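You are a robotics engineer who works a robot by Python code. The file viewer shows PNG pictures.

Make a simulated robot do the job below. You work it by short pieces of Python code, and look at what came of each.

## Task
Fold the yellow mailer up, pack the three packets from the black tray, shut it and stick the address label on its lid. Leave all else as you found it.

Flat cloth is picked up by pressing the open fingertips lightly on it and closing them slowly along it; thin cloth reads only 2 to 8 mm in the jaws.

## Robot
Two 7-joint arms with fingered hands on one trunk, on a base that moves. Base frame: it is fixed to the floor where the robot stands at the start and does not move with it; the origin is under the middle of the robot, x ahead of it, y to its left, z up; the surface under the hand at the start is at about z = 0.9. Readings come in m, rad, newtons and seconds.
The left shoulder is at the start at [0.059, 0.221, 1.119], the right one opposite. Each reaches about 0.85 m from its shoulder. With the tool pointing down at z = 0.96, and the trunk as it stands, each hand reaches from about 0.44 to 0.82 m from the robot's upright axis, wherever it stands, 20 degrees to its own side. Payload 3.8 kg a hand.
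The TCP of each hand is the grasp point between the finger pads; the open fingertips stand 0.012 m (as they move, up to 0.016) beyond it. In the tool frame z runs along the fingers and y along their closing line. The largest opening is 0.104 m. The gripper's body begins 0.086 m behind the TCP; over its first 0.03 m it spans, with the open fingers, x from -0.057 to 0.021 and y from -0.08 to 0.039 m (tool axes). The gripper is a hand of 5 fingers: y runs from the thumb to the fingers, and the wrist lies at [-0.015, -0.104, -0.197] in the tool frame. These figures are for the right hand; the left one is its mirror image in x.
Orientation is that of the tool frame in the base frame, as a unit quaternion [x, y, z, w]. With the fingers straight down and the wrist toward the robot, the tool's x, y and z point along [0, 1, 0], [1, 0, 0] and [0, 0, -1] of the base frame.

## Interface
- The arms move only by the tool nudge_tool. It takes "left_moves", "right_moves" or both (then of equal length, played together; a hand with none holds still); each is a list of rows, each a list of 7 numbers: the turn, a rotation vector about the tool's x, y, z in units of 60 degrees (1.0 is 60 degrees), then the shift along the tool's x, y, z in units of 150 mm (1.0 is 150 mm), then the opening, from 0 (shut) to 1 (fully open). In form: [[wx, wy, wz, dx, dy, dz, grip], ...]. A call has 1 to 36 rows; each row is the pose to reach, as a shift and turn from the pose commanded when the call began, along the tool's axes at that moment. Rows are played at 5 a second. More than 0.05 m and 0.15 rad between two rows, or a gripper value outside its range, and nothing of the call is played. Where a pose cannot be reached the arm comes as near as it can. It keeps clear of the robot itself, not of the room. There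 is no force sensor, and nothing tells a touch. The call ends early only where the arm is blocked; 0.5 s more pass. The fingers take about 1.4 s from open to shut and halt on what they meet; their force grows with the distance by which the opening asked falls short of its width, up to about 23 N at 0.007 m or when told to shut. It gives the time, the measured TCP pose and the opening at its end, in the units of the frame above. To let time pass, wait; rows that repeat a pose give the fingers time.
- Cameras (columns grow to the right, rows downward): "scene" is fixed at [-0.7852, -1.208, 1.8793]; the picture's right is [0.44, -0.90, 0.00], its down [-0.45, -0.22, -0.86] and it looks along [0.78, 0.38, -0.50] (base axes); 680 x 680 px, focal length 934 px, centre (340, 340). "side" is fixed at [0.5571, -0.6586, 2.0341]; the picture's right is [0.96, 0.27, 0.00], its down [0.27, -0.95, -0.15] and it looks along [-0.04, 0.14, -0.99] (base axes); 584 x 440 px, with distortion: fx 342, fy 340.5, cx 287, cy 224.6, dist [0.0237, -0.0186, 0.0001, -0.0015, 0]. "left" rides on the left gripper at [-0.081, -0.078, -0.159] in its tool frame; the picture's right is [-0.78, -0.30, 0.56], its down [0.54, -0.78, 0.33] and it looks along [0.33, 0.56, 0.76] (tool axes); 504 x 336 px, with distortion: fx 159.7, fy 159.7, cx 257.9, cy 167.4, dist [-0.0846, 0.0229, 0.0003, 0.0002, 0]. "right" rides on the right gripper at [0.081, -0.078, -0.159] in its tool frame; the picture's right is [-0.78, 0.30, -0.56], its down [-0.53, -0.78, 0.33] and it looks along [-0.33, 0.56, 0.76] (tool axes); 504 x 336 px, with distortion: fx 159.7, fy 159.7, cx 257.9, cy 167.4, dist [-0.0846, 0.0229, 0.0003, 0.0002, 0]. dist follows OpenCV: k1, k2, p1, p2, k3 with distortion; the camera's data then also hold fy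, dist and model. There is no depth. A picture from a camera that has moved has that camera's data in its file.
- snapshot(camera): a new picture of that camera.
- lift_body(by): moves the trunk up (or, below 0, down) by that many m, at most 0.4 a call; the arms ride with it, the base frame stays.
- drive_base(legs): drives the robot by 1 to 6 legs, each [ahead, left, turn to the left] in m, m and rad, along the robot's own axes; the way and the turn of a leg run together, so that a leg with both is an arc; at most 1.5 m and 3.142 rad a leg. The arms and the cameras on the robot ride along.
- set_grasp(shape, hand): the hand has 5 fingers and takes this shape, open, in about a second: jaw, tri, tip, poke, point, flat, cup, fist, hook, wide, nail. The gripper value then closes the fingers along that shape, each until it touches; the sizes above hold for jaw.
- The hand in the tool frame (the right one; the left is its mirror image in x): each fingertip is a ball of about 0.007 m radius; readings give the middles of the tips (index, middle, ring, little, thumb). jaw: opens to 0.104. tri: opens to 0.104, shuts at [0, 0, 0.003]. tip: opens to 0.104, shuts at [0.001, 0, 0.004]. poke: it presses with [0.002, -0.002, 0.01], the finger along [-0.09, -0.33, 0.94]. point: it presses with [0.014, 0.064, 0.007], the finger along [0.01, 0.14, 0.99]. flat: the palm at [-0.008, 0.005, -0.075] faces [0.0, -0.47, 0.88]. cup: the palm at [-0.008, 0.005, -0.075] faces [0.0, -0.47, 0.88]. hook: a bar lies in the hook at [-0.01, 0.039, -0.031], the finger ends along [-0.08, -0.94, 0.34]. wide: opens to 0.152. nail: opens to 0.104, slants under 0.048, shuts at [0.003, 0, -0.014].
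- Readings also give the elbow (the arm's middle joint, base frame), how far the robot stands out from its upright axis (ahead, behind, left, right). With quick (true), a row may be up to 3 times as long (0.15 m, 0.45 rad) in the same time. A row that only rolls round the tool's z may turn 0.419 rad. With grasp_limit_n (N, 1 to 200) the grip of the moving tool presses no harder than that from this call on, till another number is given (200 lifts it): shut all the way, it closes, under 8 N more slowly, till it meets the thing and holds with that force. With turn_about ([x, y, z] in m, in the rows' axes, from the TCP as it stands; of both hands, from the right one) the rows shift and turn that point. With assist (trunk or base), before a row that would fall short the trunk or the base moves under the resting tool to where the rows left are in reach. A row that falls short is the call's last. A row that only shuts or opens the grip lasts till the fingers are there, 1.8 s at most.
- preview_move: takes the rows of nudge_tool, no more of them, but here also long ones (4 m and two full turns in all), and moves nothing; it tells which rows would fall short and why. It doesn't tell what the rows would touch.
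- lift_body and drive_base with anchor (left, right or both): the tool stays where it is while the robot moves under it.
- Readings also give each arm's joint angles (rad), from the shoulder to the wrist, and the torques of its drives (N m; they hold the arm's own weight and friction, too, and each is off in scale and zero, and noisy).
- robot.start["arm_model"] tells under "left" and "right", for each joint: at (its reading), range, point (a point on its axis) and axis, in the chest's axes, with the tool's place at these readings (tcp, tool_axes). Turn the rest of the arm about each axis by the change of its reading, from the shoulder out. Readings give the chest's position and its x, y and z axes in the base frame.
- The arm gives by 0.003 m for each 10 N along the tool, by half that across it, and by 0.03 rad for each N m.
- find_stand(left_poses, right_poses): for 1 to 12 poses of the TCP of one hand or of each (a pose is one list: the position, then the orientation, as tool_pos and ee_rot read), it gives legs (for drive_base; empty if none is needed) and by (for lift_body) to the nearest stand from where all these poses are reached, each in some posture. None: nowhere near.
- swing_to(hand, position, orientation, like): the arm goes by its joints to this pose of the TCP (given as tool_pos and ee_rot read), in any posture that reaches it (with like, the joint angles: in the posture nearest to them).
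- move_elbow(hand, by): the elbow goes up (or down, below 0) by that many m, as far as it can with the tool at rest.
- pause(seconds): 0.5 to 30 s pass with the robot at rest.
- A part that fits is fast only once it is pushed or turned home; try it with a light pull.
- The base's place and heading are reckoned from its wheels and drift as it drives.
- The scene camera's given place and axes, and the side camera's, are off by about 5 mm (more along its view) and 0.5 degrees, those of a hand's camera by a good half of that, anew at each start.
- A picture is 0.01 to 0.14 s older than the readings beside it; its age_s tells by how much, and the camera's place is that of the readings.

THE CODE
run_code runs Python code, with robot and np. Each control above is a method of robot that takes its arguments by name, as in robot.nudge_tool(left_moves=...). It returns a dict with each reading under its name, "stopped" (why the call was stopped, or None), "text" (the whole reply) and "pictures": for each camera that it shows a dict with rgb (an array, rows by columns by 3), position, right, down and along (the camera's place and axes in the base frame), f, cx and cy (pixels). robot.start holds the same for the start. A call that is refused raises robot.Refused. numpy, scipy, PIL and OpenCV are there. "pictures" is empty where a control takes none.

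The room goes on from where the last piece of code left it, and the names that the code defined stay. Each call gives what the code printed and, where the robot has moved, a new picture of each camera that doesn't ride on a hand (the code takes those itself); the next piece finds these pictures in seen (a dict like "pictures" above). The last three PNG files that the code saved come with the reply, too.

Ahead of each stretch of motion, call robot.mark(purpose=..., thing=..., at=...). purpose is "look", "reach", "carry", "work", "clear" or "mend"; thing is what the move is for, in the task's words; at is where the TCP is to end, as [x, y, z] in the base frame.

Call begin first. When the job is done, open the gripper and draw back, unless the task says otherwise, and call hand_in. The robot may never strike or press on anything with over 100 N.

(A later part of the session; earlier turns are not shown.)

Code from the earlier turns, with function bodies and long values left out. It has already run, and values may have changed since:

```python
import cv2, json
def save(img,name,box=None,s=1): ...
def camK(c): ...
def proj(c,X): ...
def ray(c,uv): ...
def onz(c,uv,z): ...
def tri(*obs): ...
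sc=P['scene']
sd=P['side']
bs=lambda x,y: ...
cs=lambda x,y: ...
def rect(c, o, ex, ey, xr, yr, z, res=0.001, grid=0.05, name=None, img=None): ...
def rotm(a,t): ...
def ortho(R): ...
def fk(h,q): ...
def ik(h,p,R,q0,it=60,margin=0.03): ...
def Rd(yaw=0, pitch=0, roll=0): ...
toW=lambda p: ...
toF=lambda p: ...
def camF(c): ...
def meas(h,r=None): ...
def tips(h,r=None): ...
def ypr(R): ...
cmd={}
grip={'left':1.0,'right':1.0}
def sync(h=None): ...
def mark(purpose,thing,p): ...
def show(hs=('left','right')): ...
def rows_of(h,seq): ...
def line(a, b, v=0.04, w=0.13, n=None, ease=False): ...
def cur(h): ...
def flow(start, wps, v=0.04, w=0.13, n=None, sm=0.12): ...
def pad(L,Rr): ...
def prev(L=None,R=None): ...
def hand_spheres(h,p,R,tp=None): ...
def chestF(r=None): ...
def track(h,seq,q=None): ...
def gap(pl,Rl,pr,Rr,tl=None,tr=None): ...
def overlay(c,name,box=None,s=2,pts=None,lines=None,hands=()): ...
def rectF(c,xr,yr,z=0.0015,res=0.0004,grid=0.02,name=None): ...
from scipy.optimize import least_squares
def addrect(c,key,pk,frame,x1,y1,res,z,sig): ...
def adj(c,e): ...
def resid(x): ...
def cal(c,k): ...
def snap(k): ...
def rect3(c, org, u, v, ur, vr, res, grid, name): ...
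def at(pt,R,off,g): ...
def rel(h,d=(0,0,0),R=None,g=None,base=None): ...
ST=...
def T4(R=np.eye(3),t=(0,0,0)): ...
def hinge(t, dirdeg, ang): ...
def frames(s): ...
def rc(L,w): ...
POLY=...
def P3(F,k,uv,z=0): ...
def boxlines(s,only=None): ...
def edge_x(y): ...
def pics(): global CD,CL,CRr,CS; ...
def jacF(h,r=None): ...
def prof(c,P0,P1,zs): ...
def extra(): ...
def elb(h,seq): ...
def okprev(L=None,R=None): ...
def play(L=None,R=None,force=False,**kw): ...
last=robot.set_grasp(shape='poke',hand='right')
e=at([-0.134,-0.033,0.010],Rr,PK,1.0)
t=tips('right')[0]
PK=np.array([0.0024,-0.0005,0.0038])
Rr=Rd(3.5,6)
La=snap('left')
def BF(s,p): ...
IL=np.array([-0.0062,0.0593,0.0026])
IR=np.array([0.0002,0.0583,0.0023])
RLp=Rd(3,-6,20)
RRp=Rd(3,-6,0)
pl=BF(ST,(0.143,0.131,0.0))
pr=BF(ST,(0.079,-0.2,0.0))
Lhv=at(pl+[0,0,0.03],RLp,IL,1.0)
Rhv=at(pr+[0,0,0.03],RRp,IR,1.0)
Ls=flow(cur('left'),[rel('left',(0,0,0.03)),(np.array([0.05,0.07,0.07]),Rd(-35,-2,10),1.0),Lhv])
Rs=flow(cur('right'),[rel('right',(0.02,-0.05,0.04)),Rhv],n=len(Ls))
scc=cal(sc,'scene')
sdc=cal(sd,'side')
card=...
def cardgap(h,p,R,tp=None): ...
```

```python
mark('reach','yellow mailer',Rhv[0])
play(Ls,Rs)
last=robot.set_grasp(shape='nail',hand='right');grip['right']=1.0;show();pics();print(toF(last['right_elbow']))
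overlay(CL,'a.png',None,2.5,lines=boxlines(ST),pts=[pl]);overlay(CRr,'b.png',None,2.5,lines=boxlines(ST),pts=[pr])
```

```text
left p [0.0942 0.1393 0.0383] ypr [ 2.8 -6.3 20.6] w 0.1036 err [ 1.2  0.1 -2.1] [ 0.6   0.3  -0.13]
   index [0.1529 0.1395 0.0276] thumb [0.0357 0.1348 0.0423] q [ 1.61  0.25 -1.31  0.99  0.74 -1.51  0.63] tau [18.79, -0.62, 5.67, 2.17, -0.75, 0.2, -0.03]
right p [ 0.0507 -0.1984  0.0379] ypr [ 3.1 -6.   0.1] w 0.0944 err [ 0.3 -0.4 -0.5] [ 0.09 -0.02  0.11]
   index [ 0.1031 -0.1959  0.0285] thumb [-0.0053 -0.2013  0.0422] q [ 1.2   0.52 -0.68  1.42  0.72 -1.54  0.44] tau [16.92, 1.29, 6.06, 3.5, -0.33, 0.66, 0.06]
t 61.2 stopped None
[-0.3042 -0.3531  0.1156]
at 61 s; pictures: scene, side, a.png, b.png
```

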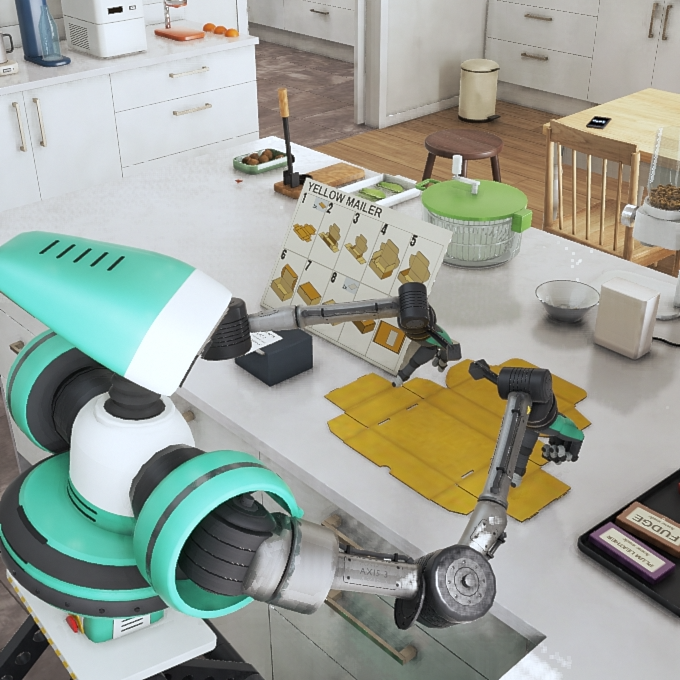

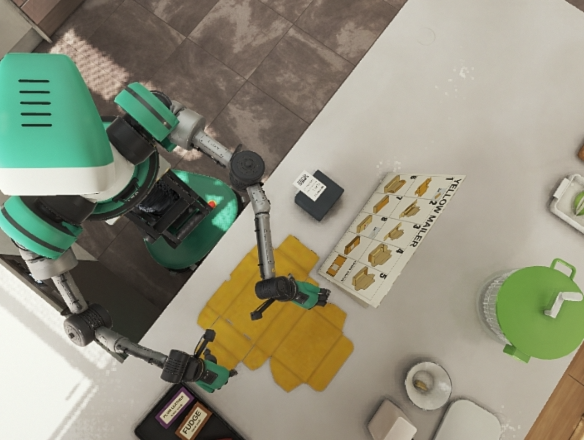

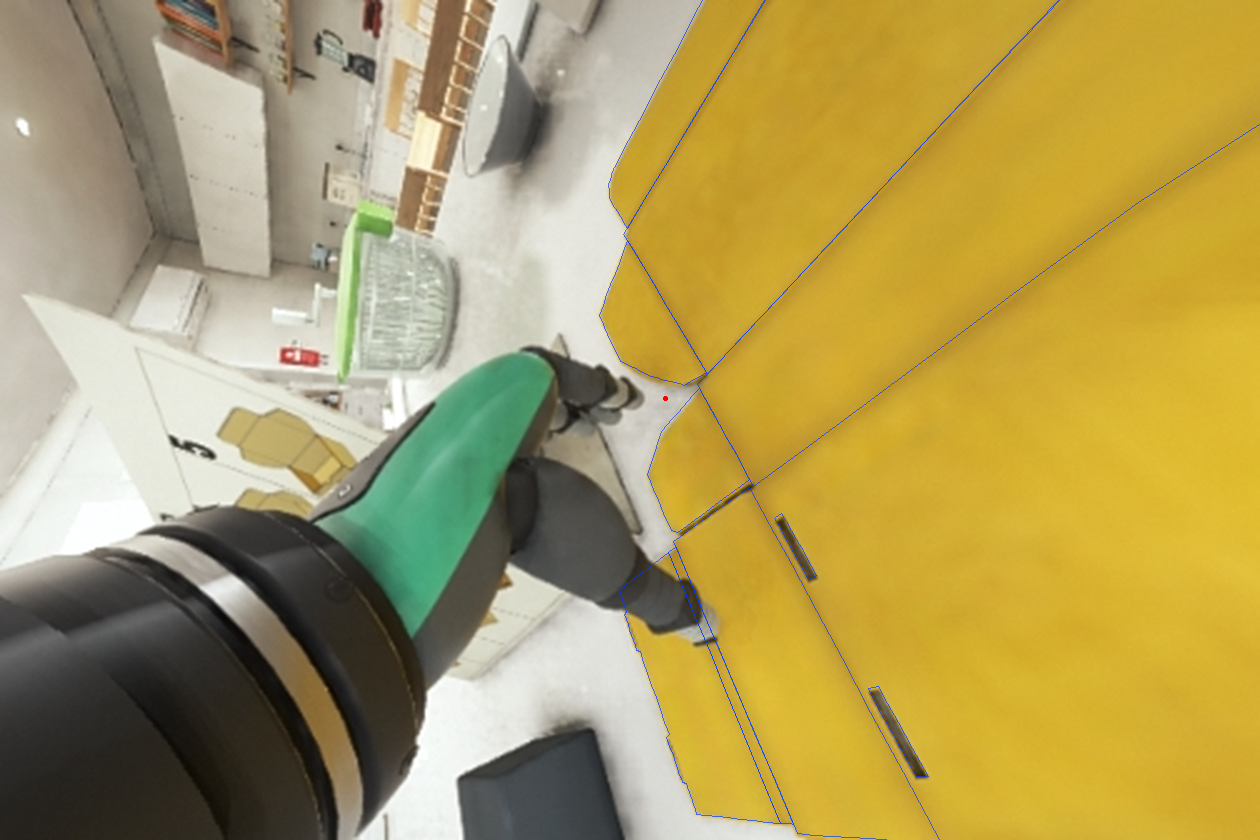

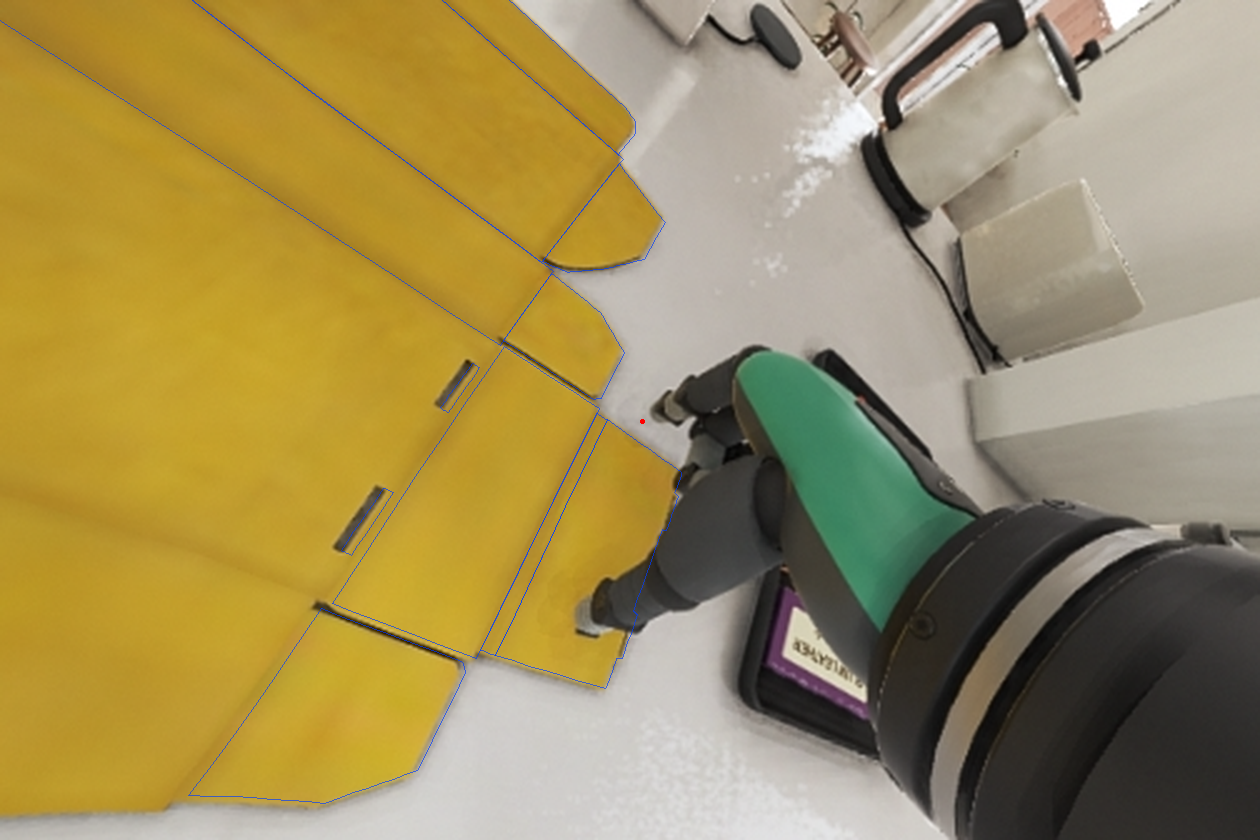

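```python
sync()
IR=np.array(last['right_fingertips'][0]);IL=np.array(last['left_fingertips'][0]);print(IR,IL)
RLp=cmd['left'][1];RRp=cmd['right'][1]
a=at([0.152,0.1395,0.0055],RLp,IL,1);b=at([0.107,-0.196,0.0055],RRp,IR,1)
Ls=line(cur('left'),a,n=3);Rs=line(cur('right'),b,n=3)
Ls+=flow(a,[at([0.068,0.1395,0.0055],RLp,IL,1)],n=9);Rs+=flow(b,[at([0.035,-0.196,0.0055],RRp,IR,1)],n=9)
mark('carry','yellow mailer',Rs[-1][0])
play(Ls,Rs);show();pics()
ST.update(x=-0.054,yaw=5.4,y=-0.003)
overlay(CL,'a.png',None,2.5,lines=boxlines(ST));overlay(CRr,'b.png',None,2.5,lines=boxlines(ST))
```

```text
[-0.0003  0.0531  0.0039] [-0.0062  0.0593  0.0026]
left p [0.0088 0.1396 0.0158] ypr [ 2.8 -6.3 20.9] w 0.1014 err [-0.5  0.3 -0.4] [ 0.27 -0.02  0.04]
   index [0.066  0.1395 0.0045] thumb [-0.0498  0.135   0.0198] q [ 1.52  0.49 -1.34  1.51  0.74 -1.67  0.86] tau [15.51, 0.46, 6.81, 1.52, -0.62, -0.03, -0.01]
right p [-0.0176 -0.1991  0.0164] ypr [ 3.1 -5.9  0. ] w 0.0978 err [-0.3 -0.5  1.5] [-0.06 -0.1   0.  ]
   index [ 0.0397 -0.1966  0.008 ] thumb [-0.0759 -0.2026  0.0217] q [ 1.    0.67 -0.62  1.77  0.74 -1.59  0.56] tau [13.96, 2.17, 5.9, 2.66, -0.22, 0.28, 0.01]
t 64.3 stopped None
at 64 s; pictures: scene, side, a.png, b.png
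```

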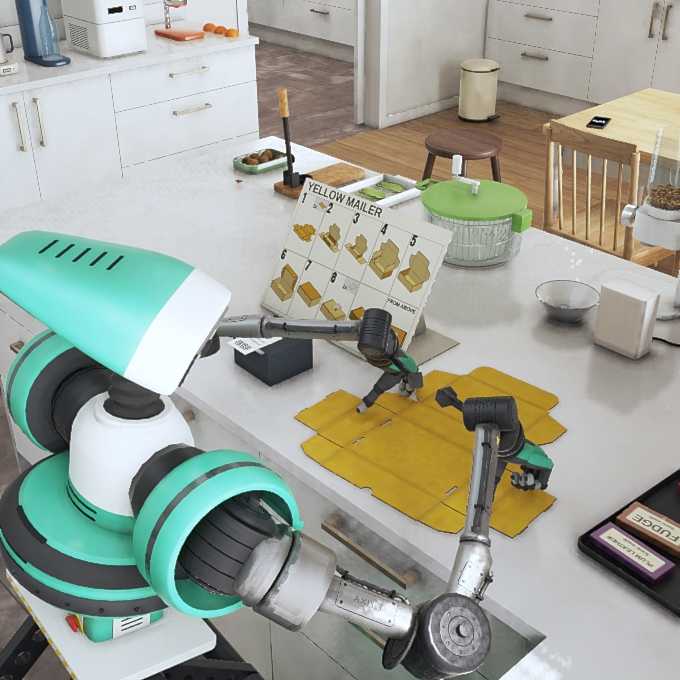

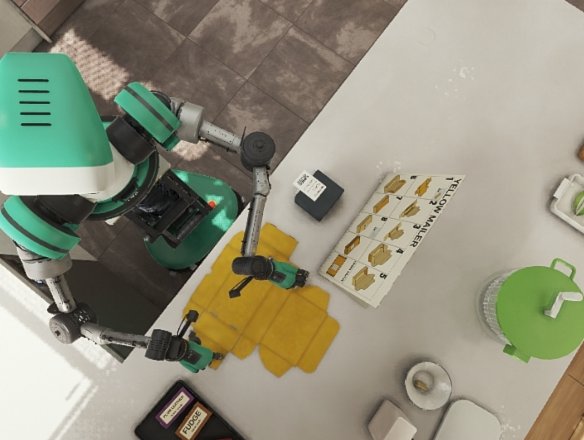

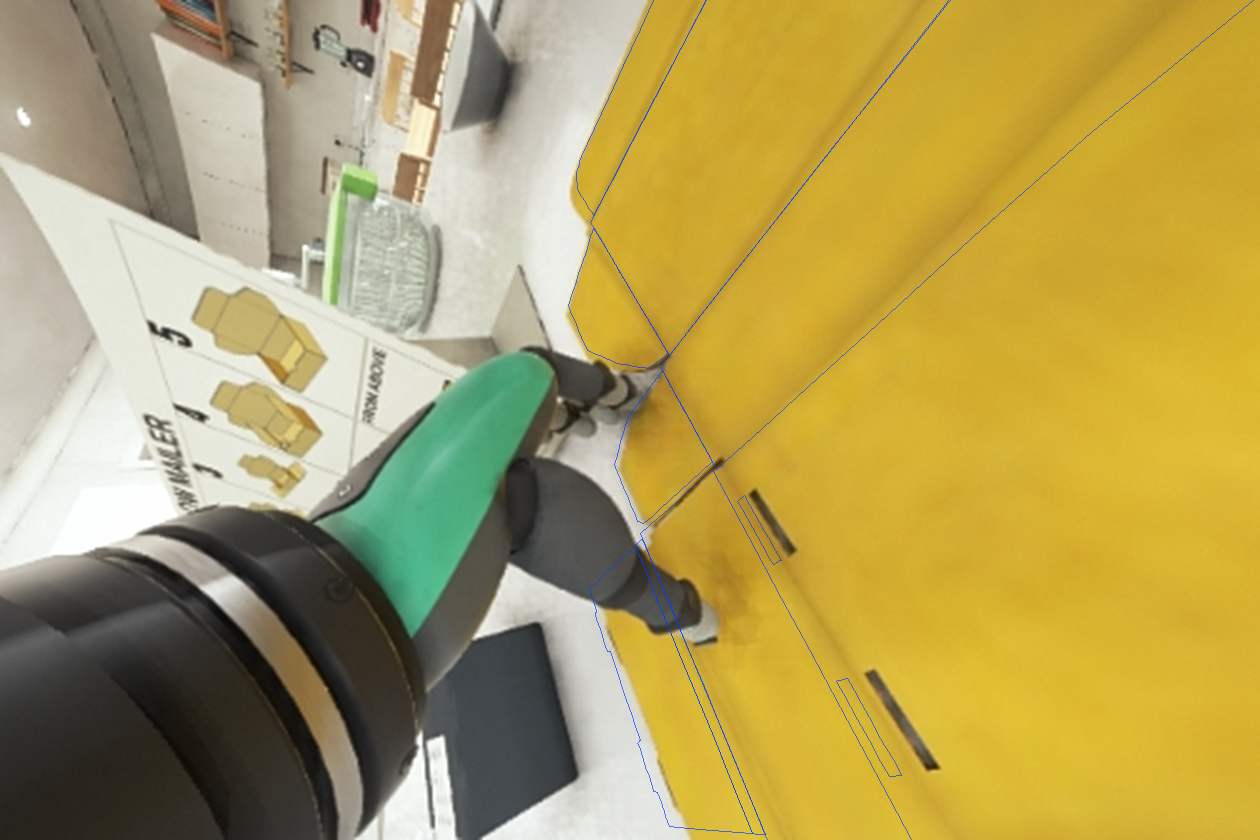

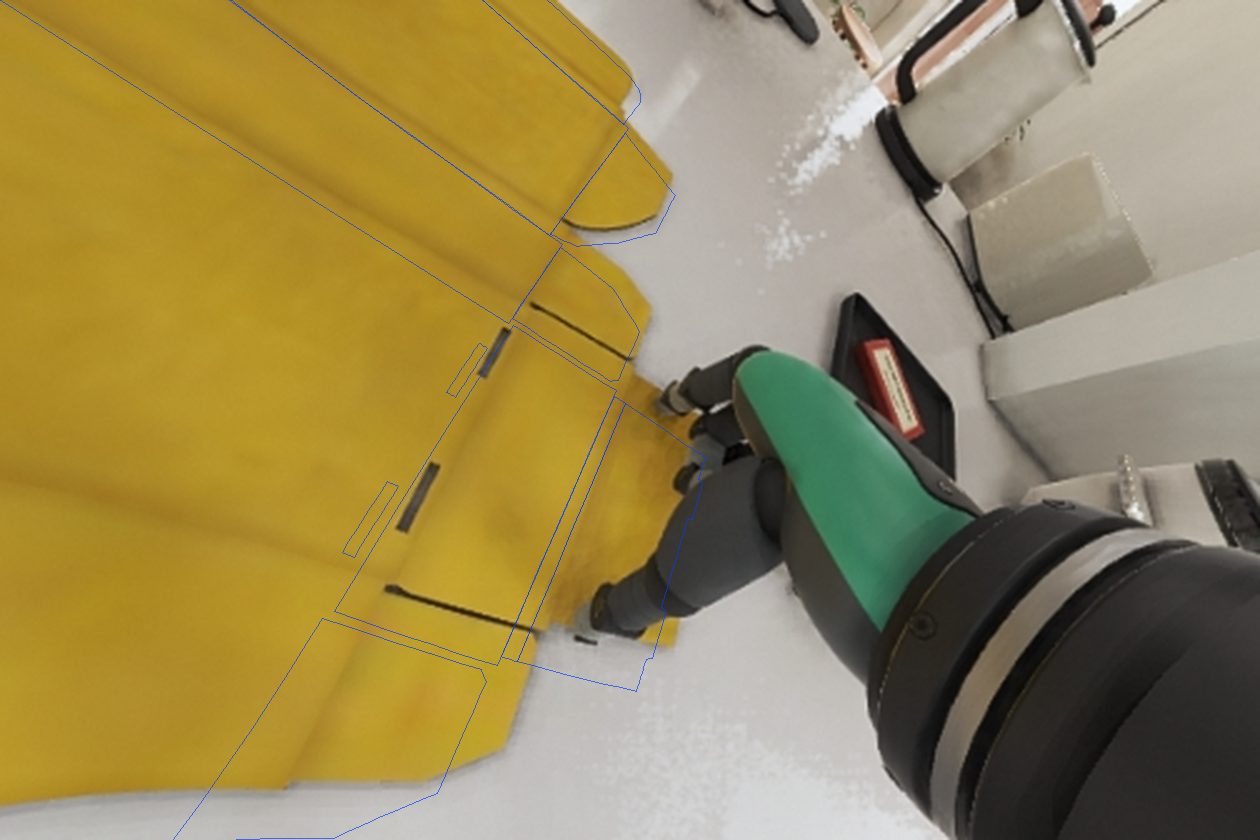

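```python
def fit(picks,free,s0=None,verbose=True,prior=None):
    # picks: (cam, panel, (u,v)[,z], pixel)
    s0=dict(s0 or ST);sc_=np.array([0.001 if k in'xyz' else 1 for k in free])
    def res(v):
        s=dict(s0,**dict(zip(free,v*sc_)));F=frames(s)
        r=[proj(camF(c),P3(F,k,uv[:2],uv[2] if len(uv)>2 else 0))-np.array(px) for c,k,uv,px in picks]
        r.append((v-v0)*0.01)
        return np.concatenate(r)
    v0=np.array([s0[k] for k in free])/sc_
    so=least_squares(res,v0,loss='soft_l1');s=dict(s0,**dict(zip(free,so.x*sc_)))
    if verbose:print({k:round(float(s[k]),4) for k in free},'res',np.linalg.norm(so.fun[:2*len(picks)].reshape(-1,2),axis=1).round(1))
    return s
def px(x,y,s=2.5,o=(0,0)):return(o[0]+x/s-.5,o[1]+y/s-.5)
SL=dict(fl=(-.0365,.1018),bl=(.0365,.1018),fr=(-.0365,-.1018),br=(.0365,-.1018))
ST=fit([(CRr,'base',SL['br'],px(495,352)),(CRr,'base',SL['fr'],px(418,497)),(CRr,'base',(-.071,-.106),px(390,589)),(CRr,'base',(.071,-.106),px(531,304)),(CRr,'front',(.0635,.1057),px(288,789)),
 (CL,'base',SL['bl'],px(772,522)),(CL,'base',SL['fl'],px(902,720)),(CL,'base',(.071,.106),px(722,461))],['x','y','yaw'])
print(BF(ST,(0.0651,-0.19,0)),BF(ST,(0.129,0.13,0)),tips('right')[0],tips('left')[0])
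```

```text
{'x': -0.0466, 'y': -0.0116, 'yaw': 9.4599} res [1.  1.  0.7 0.8 0.7 0.4 0.5 0.4]
[ 0.0488 -0.1883  0.    ] [0.0593 0.1378 0.    ] [ 0.0397 -0.1966  0.008 ] [0.066  0.1395 0.0045]
at 64 s; pictures: none, as the robot has not moved
```

```python
IR=np.array(last['right_fingertips'][0]);print(IR)
Rs=[at(p,RRp,IR,1) for p in[(0.042,-0.196,0.012),(0.052,-0.196,0.015),(0.062,-0.196,0.011),(0.063,-0.196,0.004),(0.061,-0.196,0.0015),(0.055,-0.196,0.0015),(0.047,-0.196,0.0015),(0.039,-0.196,0.0015),(0.031,-0.196,0.0015)]]
Ls=line(cur('left'),rel('left',(0,0,-0.002)),n=3)
mark('mend','yellow mailer',Rs[-1][0])
play(Ls,Rs);show();pics()
ST.update(x=-0.0557,yaw=5.4,y=-0.003)
overlay(CL,'a.png',(200,100,450,336),3,lines=boxlines(ST));overlay(CRr,'b.png',(60,60,330,336),3,lines=boxlines(ST))
```

```text
[-0.0006  0.0579  0.0025]
left p [0.0082 0.1389 0.0148] ypr [ 2.8 -6.  20.7] w 0.1007 err [-1.1 -0.4  0.6] [ 0.08 -0.31 -0.06]
   index [0.0674 0.1384 0.0052] thumb [-0.0503  0.1344  0.0185] q [ 1.52  0.49 -1.34  1.52  0.73 -1.67  0.87] tau [14.54, 0.35, 6.27, 1.38, -0.43, 0.15, 0.0]
right p [-0.0262 -0.1977  0.0128] ypr [ 2.9 -5.3  0.2] w 0.0969 err [0.  0.9 2.8] [ 0.16 -0.63 -0.17]
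   index [ 0.0311 -0.1953  0.0049] thumb [-0.0845 -0.2011  0.0176] q [ 0.98  0.7  -0.64  1.81  0.74 -1.58  0.59] tau [12.36, 2.38, 5.47, 2.23, 0.14, -0.17, -0.02]
t 66.7 stopped None
at 67 s; pictures: scene, side, a.png, b.png
```

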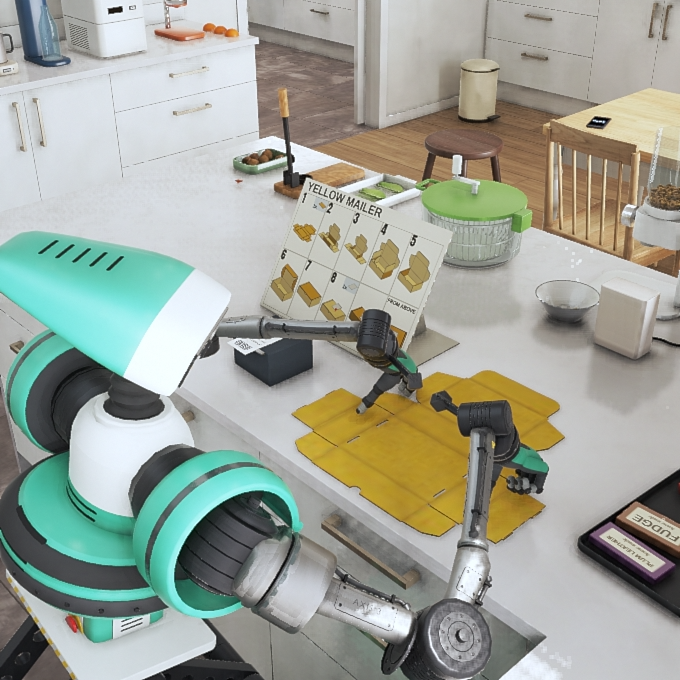

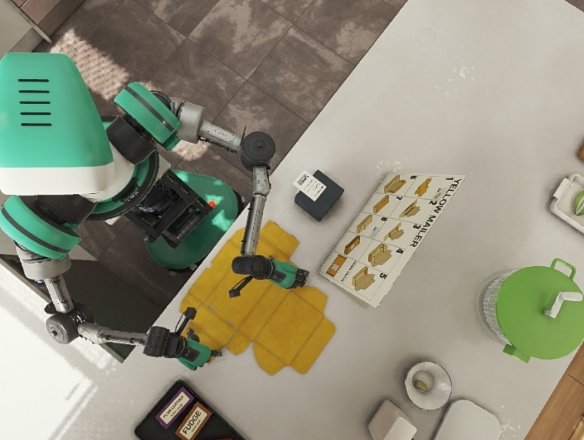

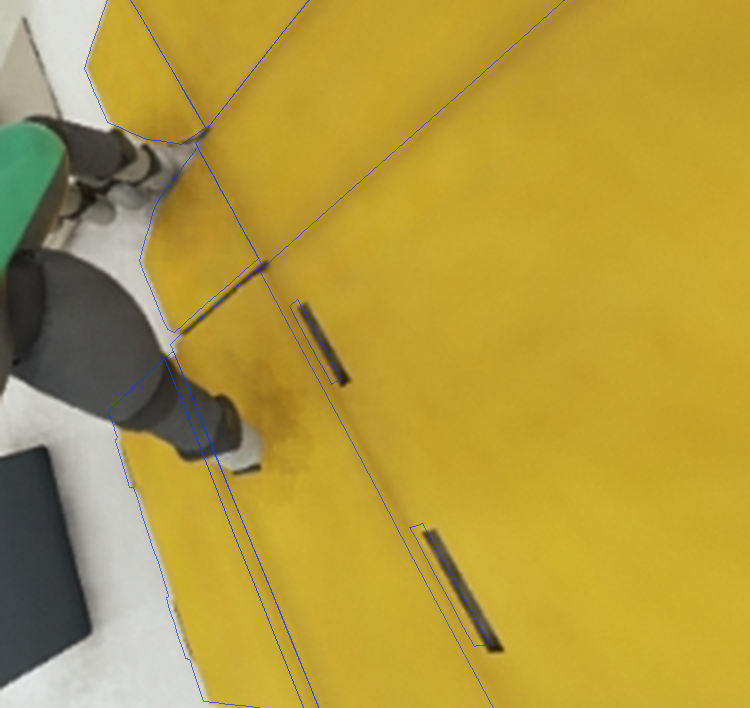

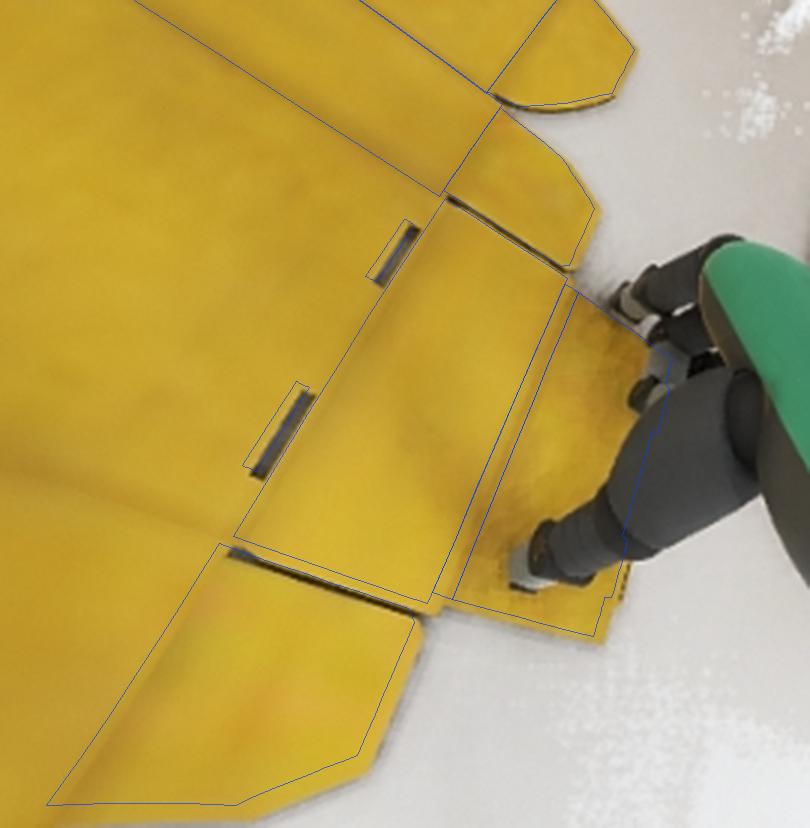

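```python
mark('carry','yellow mailer',cmd['right'][0]+[-0.112,0,0])
last=robot.drive_base(legs=[[-0.112,0,0]]);extra();sync();show();pics();print(last['robot x, y, heading'])
ST.update(x=-0.169,yaw=5.4,y=-0.007)
overlay(CL,'a.png',None,2.5,lines=boxlines(ST)+[[(edge_x(y),y,-0.002) for y in(-0.4,0.4)]]);overlay(CRr,'b.png',None,2.5,lines=boxlines(ST)+[[(edge_x(y),y,-0.002) for y in(-0.4,0.4)]])
rectF(CD,(-0.4,0.2),(-0.45,0.5),z=0,res=0.0008,grid=0.05,name='c.png')
```

```text
left p [-0.1054  0.1354  0.0178] ypr [ 2.6 -5.6 20.6] w 0.1025 err [0. 0. 0.] [0. 0. 0.]
   index [-0.0581  0.1365  0.0058] thumb [-0.164   0.1312  0.0212] q [ 1.52  0.49 -1.33  1.52  0.73 -1.67  0.87] tau [13.13, 1.09, 5.45, 0.6, -0.24, -0.01, -0.12]
right p [-0.1407 -0.201   0.0112] ypr [ 2.9 -5.6  0.1] w 0.0982 err [0. 0. 0.] [0. 0. 0.]
   index [-0.0813 -0.1975  0.0041] thumb [-0.199  -0.2044  0.0162] q [ 0.98  0.7  -0.63  1.81  0.74 -1.58  0.59] tau [12.93, 2.39, 5.73, 1.89, -0.38, 0.47, 0.01]
t 68.6 stopped None
[-0.1622, -0.4545, -0.466]
at 69 s; pictures: scene, side, a.png, b.png, c.png
```

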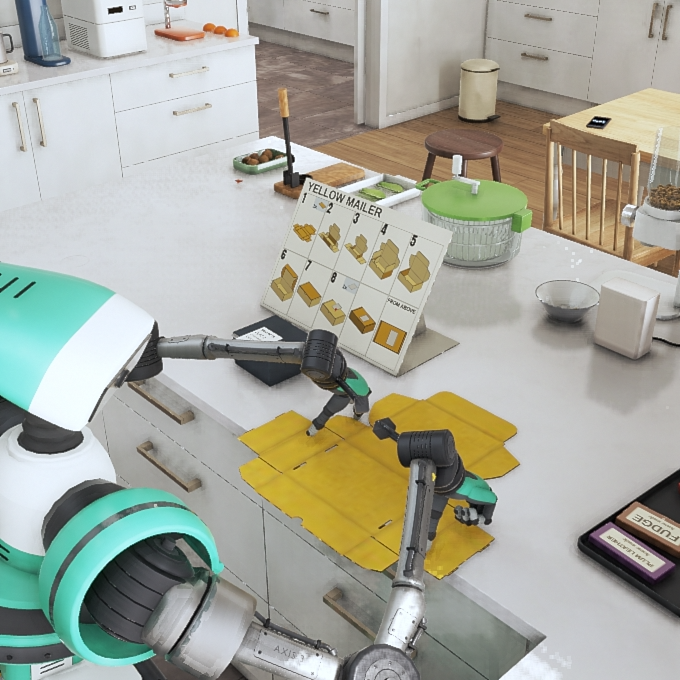

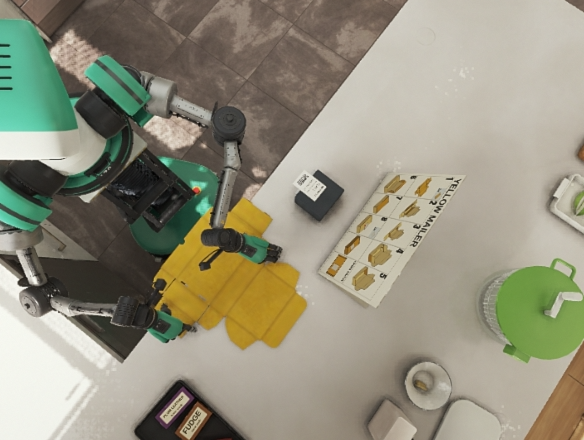

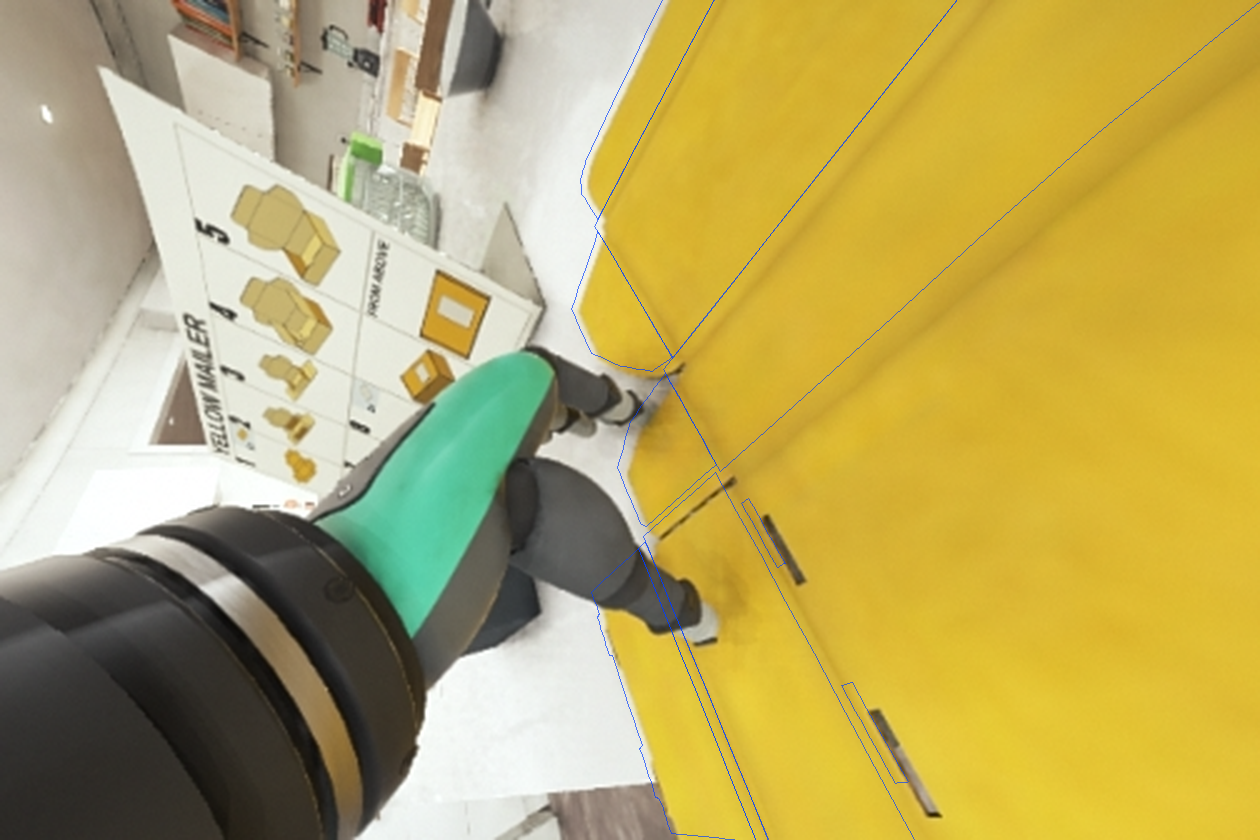

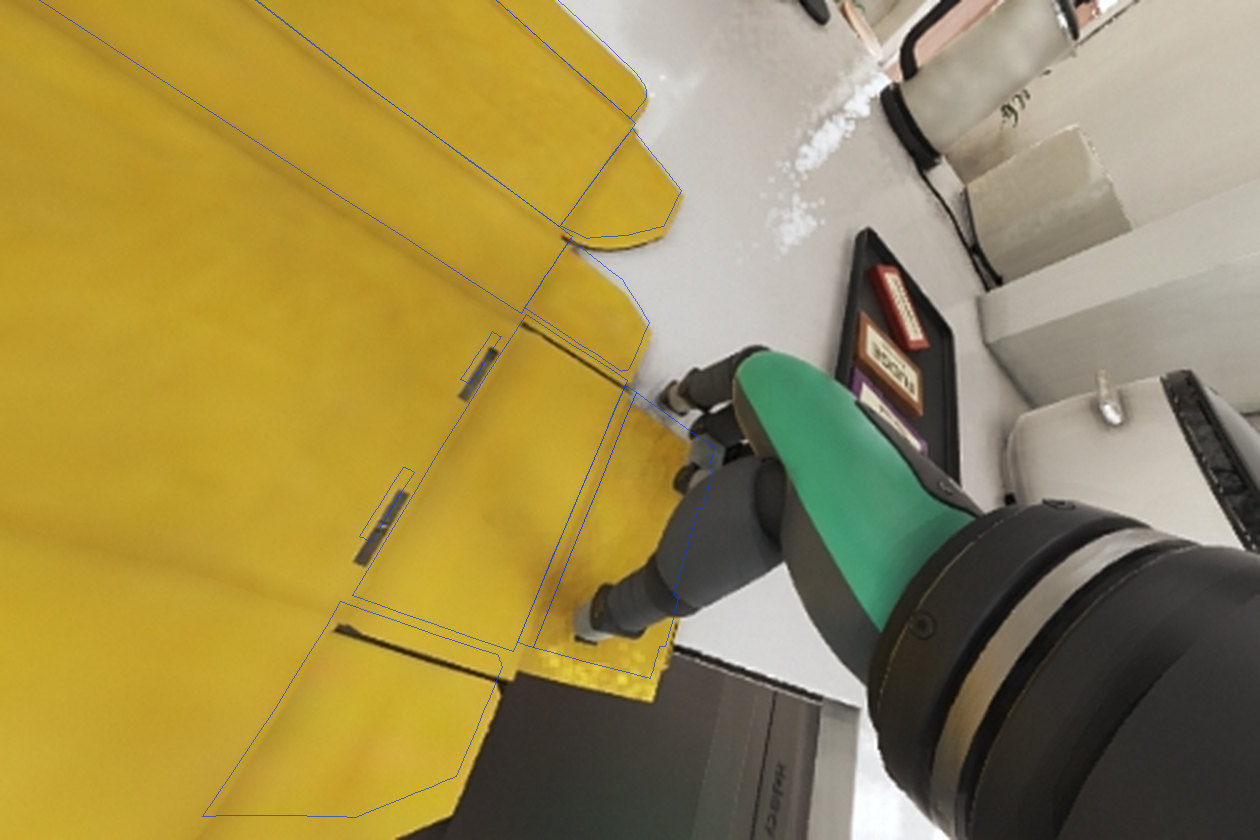

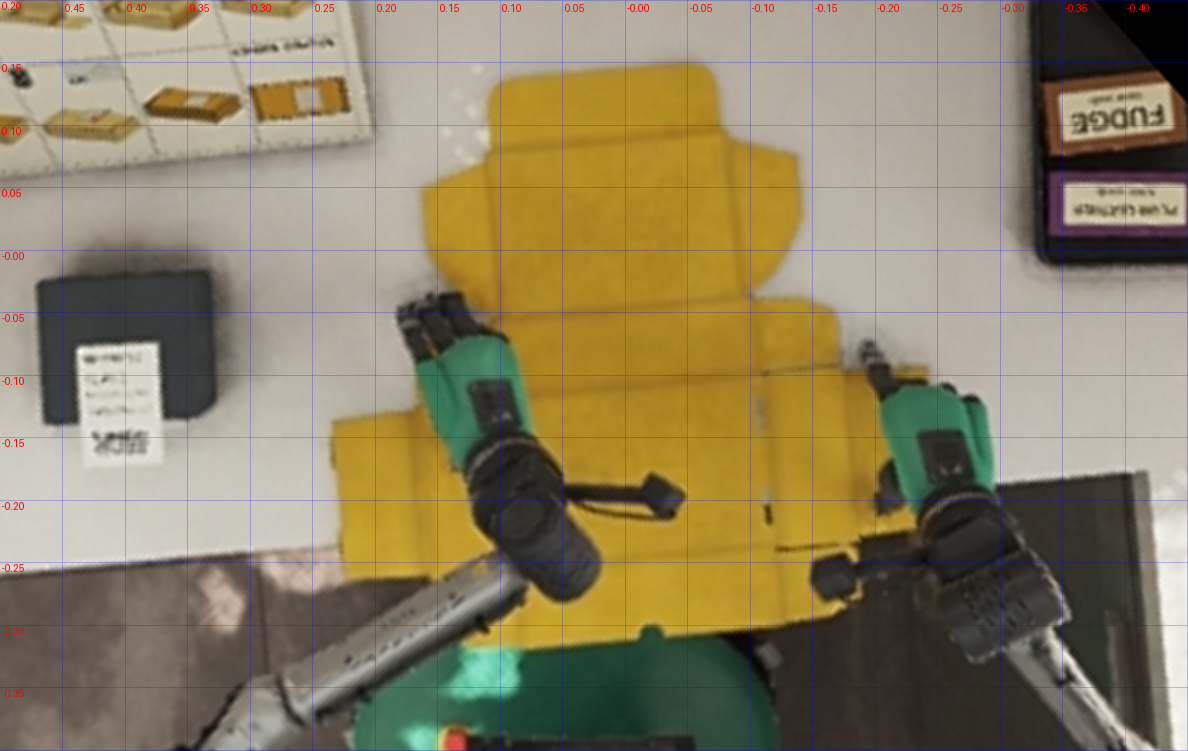

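```python
ST=fit([(CRr,'base',SL['br'],px(479,374)),(CRr,'base',SL['fr'],px(382,528)),(CRr,'base',(-.071,-.106),px(340,628)),(CRr,'base',(.071,-.106),px(523,324)),
 (CL,'base',SL['bl'],px(784,550)),(CL,'base',SL['fl'],px(905,763)),(CL,'base',(.071,.106),px(733,481))],['x','y','yaw'])
print('edge',toF(onz(CRr,px(675,647),0.899)),toF(onz(CRr,px(822,700),0.899)),toF(onz(CL,px(440,798),0.899)),toF(onz(CL,px(655,783),0.899)))
TN=np.array([0.001,-0.0305,-0.0143]);trn=[[0.0005,0.0292,-0.0142],[-0.0088,-0.0037,-0.0482],[-0.0259,-0.0071,-0.0547],[-0.036,-0.0084,-0.062],[0.0016,-0.0297,-0.0143]]
def onp(s,k,u,v,d,**ang):
    return P3(frames(dict(s,**ang)),k,(u,v),d)
def boxpts(s,step=0.006,only=None,skip=()):
    F=frames(s);out=[];lab=[]
    for k,pl in POLY.items():
        if k in skip or(only and k not in only):continue
        lo,hi=pl.min(0),pl.max(0);g=np.array([(a,b) for a in np.linspace(lo[0],hi[0],max(2,int((hi[0]-lo[0])/step)+1)) for b in np.linspace(lo[1],hi[1],int((hi[1]-lo[1])/step)+1)])
        m=np.array([cv2.pointPolygonTest((pl*1000).astype(np.float32),(float(a*1000),float(b*1000)),True)>-0.01 for a,b in g])
        g=np.r_[g[m],np.concatenate([np.linspace(a,b,max(2,int(np.linalg.norm(b-a)/step))) for a,b in zip(pl,np.roll(pl,-1,0))])]
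        out.append(P3(F,k,g,-0.0012));lab+=[k]*len(g)
    return np.concatenate(out),lab
def boxgap(h,p,R,s,tp=None,ignore=(),only=None,skip=()):
    C,rr=hand_spheres(h,np.array(p),R,tp if tp is not None else last[h+'_fingertips']);X,lab=boxpts(s,only=only,skip=skip)
    D=np.linalg.norm(C[:,None]-X[None],axis=2)-rr[:,None]-0.0014
    for i in ignore:D[i]=1
    i=np.unravel_index(D.argmin(),D.shape);return round(float(D.min()),4),int(i[0]),lab[i[1]]
Y=ST['yaw']
RLh=Rd(Y-80,0.3);Lh=(BF(ST,(0.018,0.035,0.006)),RLh,1.0)
for yaw in[20,35,50]:
    seq=[at(onp(ST,'front',0.052,0.055,-0.0105,front=a),Rd(yaw,38 if a<60 else 38-(a-60)*0.15),TN,0.42) for a in np.arange(-9,126,9)]
    pre=flow(cur('right'),[rel('right',(-0.03,0,0.04)),at(onp(ST,'front',0.075,0.055,0.01),Rd(yaw,35),TN,0.42),seq[0]])
    print(yaw,elb('right',pre+seq),min(gap(Lh[0],Lh[1],b[0],b[1],tr=trn) for b in seq),okprev(R=pre+seq))
```

```text
{'x': -0.1779, 'y': -0.0116, 'yaw': 5.7036} res [0.9 1.2 0.5 1.  1.1 0.8 0.4]
edge [-0.1922 -0.2606 -0.002 ] [-0.1821 -0.3818 -0.002 ] [-0.2777  0.7972 -0.002 ] [-0.2345  0.2314 -0.002 ]
right hand would fall short: row 7, 8, 15, 16, 17 (row 7: joint 4 at its end (1 is at the shoulder); short by 0.011 m and 0.035 rad; another posture of the arm reaches the last pose; with assist the robot looks for a place from which the rows are in reach)
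20 ('ikerr 0.0103', 'elbow', array([-0.555, -0.443,  0.062]), 'q4', np.float64(1.84), np.float64(2.51), 'q6', np.float64(-1.64)) (0.0268, (11, 16)) False
35 ('ikerr 0.0002', 'elbow', array([-0.625, -0.444,  0.039]), 'q4', np.float64(1.84), np.float64(2.51), 'q6', np.float64(-1.64)) (0.0169, (7, 15)) True
50 ('ikerr 0.0002', 'elbow', array([-0.609, -0.463,  0.066]), 'q4', np.float64(1.83), np.float64(2.44), 'q6', np.float64(-1.64)) (0.0135, (7, 15)) True
at 69 s; pictures: scene, side
```

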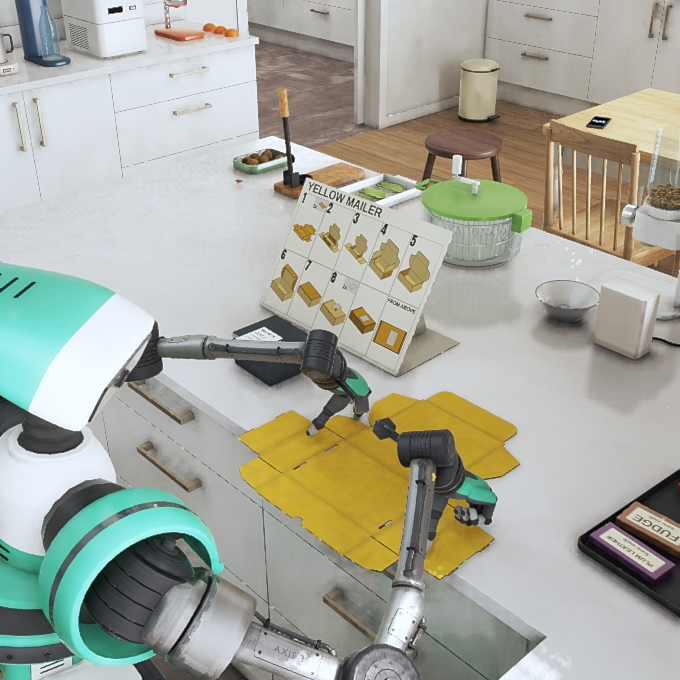

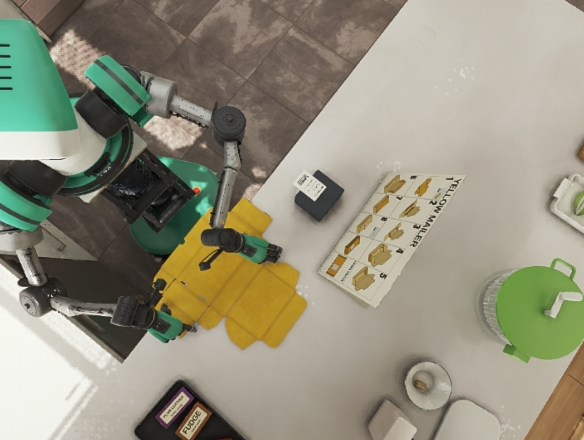

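```python
mark('reach','front wall of the yellow mailer',cmd['right'][0]+[0,0,0.11])
last=robot.lift_body(by=0.11);sync();show();print(chestF()[0],toF(last['right_elbow']))
for yaw in[15,25,35]:
    seq=[at(onp(ST,'front',0.052,0.06,-0.0105,front=a),Rd(yaw,38 if a<60 else 38-(a-60)*0.15),TN,0.42) for a in np.arange(-9,126,9)]
    pre=flow(cur('right'),[at(onp(ST,'front',0.085,0.065,0.03),Rd(yaw,33),TN,0.42),at(onp(ST,'front',0.082,0.06,-0.018),Rd(yaw,38),TN,0.42),seq[0]])
    print(yaw,elb('right',pre+seq),min(gap(Lh[0],Lh[1],b[0],b[1],tr=trn) for b in seq),okprev(R=pre+seq))
```

```text
left p [-0.1035  0.1348  0.1248] ypr [ 2.7 -5.7 20.6] w 0.1019 err [0. 0. 0.] [0. 0. 0.]
   index [-0.0452  0.1351  0.1149] thumb [-0.1621  0.1306  0.1283] q [ 1.13  0.29 -0.9   1.36  0.33 -1.73  0.57] tau [16.8, -1.12, 5.52, 4.76, -0.67, 0.25, -0.02]
right p [-0.1397 -0.2006  0.12  ] ypr [ 2.9 -5.6  0.1] w 0.0911 err [0. 0. 0.] [0. 0. 0.]
   index [-0.0808 -0.1976  0.1122] thumb [-0.198 -0.204  0.125] q [ 0.84  0.55 -0.53  1.67  0.62 -1.59  0.46] tau [15.3, 2.82, 5.8, 4.38, -0.24, 0.53, 0.11]
t 70.7 stopped None
[-0.7236 -0.0026  0.3488] [-0.4852 -0.3634  0.182 ]
15 ('ikerr 0.0002', 'elbow', array([-0.693, -0.366,  0.09 ]), 'q4', np.float64(1.74), np.float64(2.32), 'q6', np.float64(-1.56)) (0.0301, (12, 16)) True
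25 ('ikerr 0.0002', 'elbow', array([-0.697, -0.372,  0.094]), 'q4', np.float64(1.73), np.float64(2.31), 'q6', np.float64(-1.56)) (0.0252, (12, 16)) True
35 ('ikerr 0.0002', 'elbow', array([-0.679, -0.396,  0.11 ]), 'q4', np.float64(1.72), np.float64(2.28), 'q6', np.float64(-1.56)) (0.0213, (7, 15)) True
at 71 s; pictures: scene, side
```

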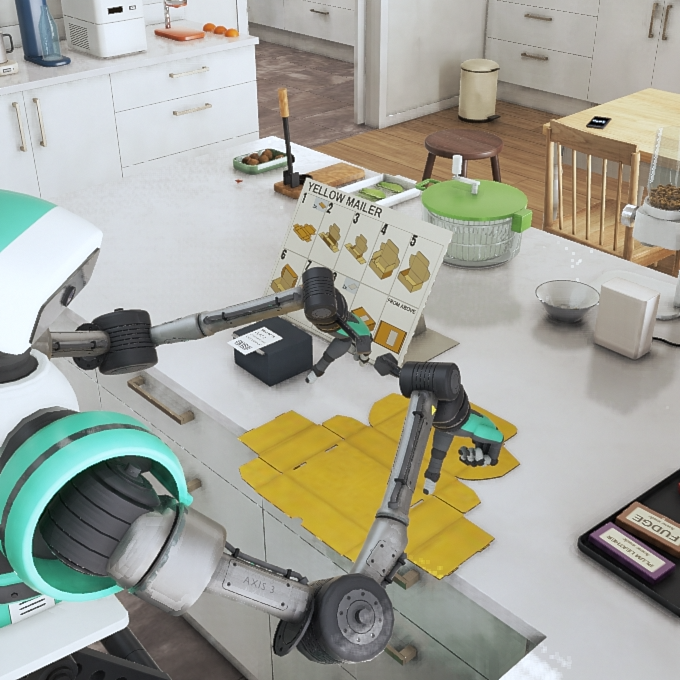

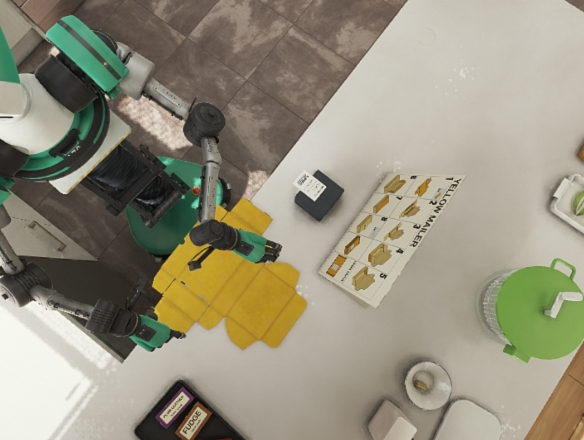

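```python
yaw=15
Lh=(BF(ST,(0.018,0.035,0.007)),RLh,1.0)
Ls=flow(cur('left'),[(BF(ST,(0.03,0.07,0.07)),Rd(-50,0,5),1.0),(Lh[0]+[0,0,0.018],RLh,1.0)]);Ls+=line(Ls[-1],Lh,n=3)
Rs=flow(cur('right'),[at(onp(ST,'front',0.087,0.075,0.04),Rd(yaw,30),TN,0.42),at(onp(ST,'front',0.086,0.06,-0.017),Rd(yaw,38),TN,0.42)],n=len(Ls)-2)
Rs+=line(Rs[-1],at(onp(ST,'front',0.053,0.06,-0.0155),Rd(yaw,38),TN,0.42),n=3)
Ls,Rs=pad(Ls,Rs)
print(len(Ls),min(gap(a[0],a[1],b[0],b[1],tr=trn) for a,b in zip(Ls,Rs)),[boxgap('right',b[0],b[1],ST,trn)[0] for b in Rs])
mark('reach','front wall of the yellow mailer',Rs[-1][0])
play(Ls,Rs);show();pics();print(toF(last['right_elbow']))
overlay(CL,'a.png',None,2.5,lines=boxlines(ST));overlay(CRr,'b.png',None,2.5,lines=boxlines(ST))
```

```text
17 (0.0738, (3, 3)) [0.1217, 0.1179, 0.1106, 0.1001, 0.0894, 0.0788, 0.068, 0.0573, 0.0466, 0.0358, 0.0236, 0.0142, 0.0161, 0.0126, 0.0101, 0.0059, 0.0056]
left p [-0.1646  0.0256  0.0123] ypr [-74.4   1.1   0.3] w 0.1017 err [-1.2  0.5  5.3] [-0.7  -0.54 -0.09]
   index [-0.1544 -0.0326  0.0109] thumb [-0.1806  0.0821  0.0091] q [ 0.88  0.35 -0.79  1.29  1.2  -1.24 -0.74] tau [12.74, 0.03, 3.41, 3.63, -0.05, 0.23, -0.01]
right p [-0.2615 -0.0754 -0.0067] ypr [15.1 37.9 -0.2] w 0.0438 err [-0.7  0.4  0.3] [-0.17  0.04  0.1 ]
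   index [-0.2479 -0.0713  0.0221] thumb [-0.2939 -0.0838 -0.014 ] q [-0.1   0.55 -0.61  2.11 -0.6  -0.6   1.  ] tau [6.05, 0.78, 2.97, 6.71, -0.61, 0.72, 0.08]
t 75.7 stopped None
[-0.7001 -0.3603  0.087 ]
at 76 s; pictures: scene, side, a.png, b.png
```

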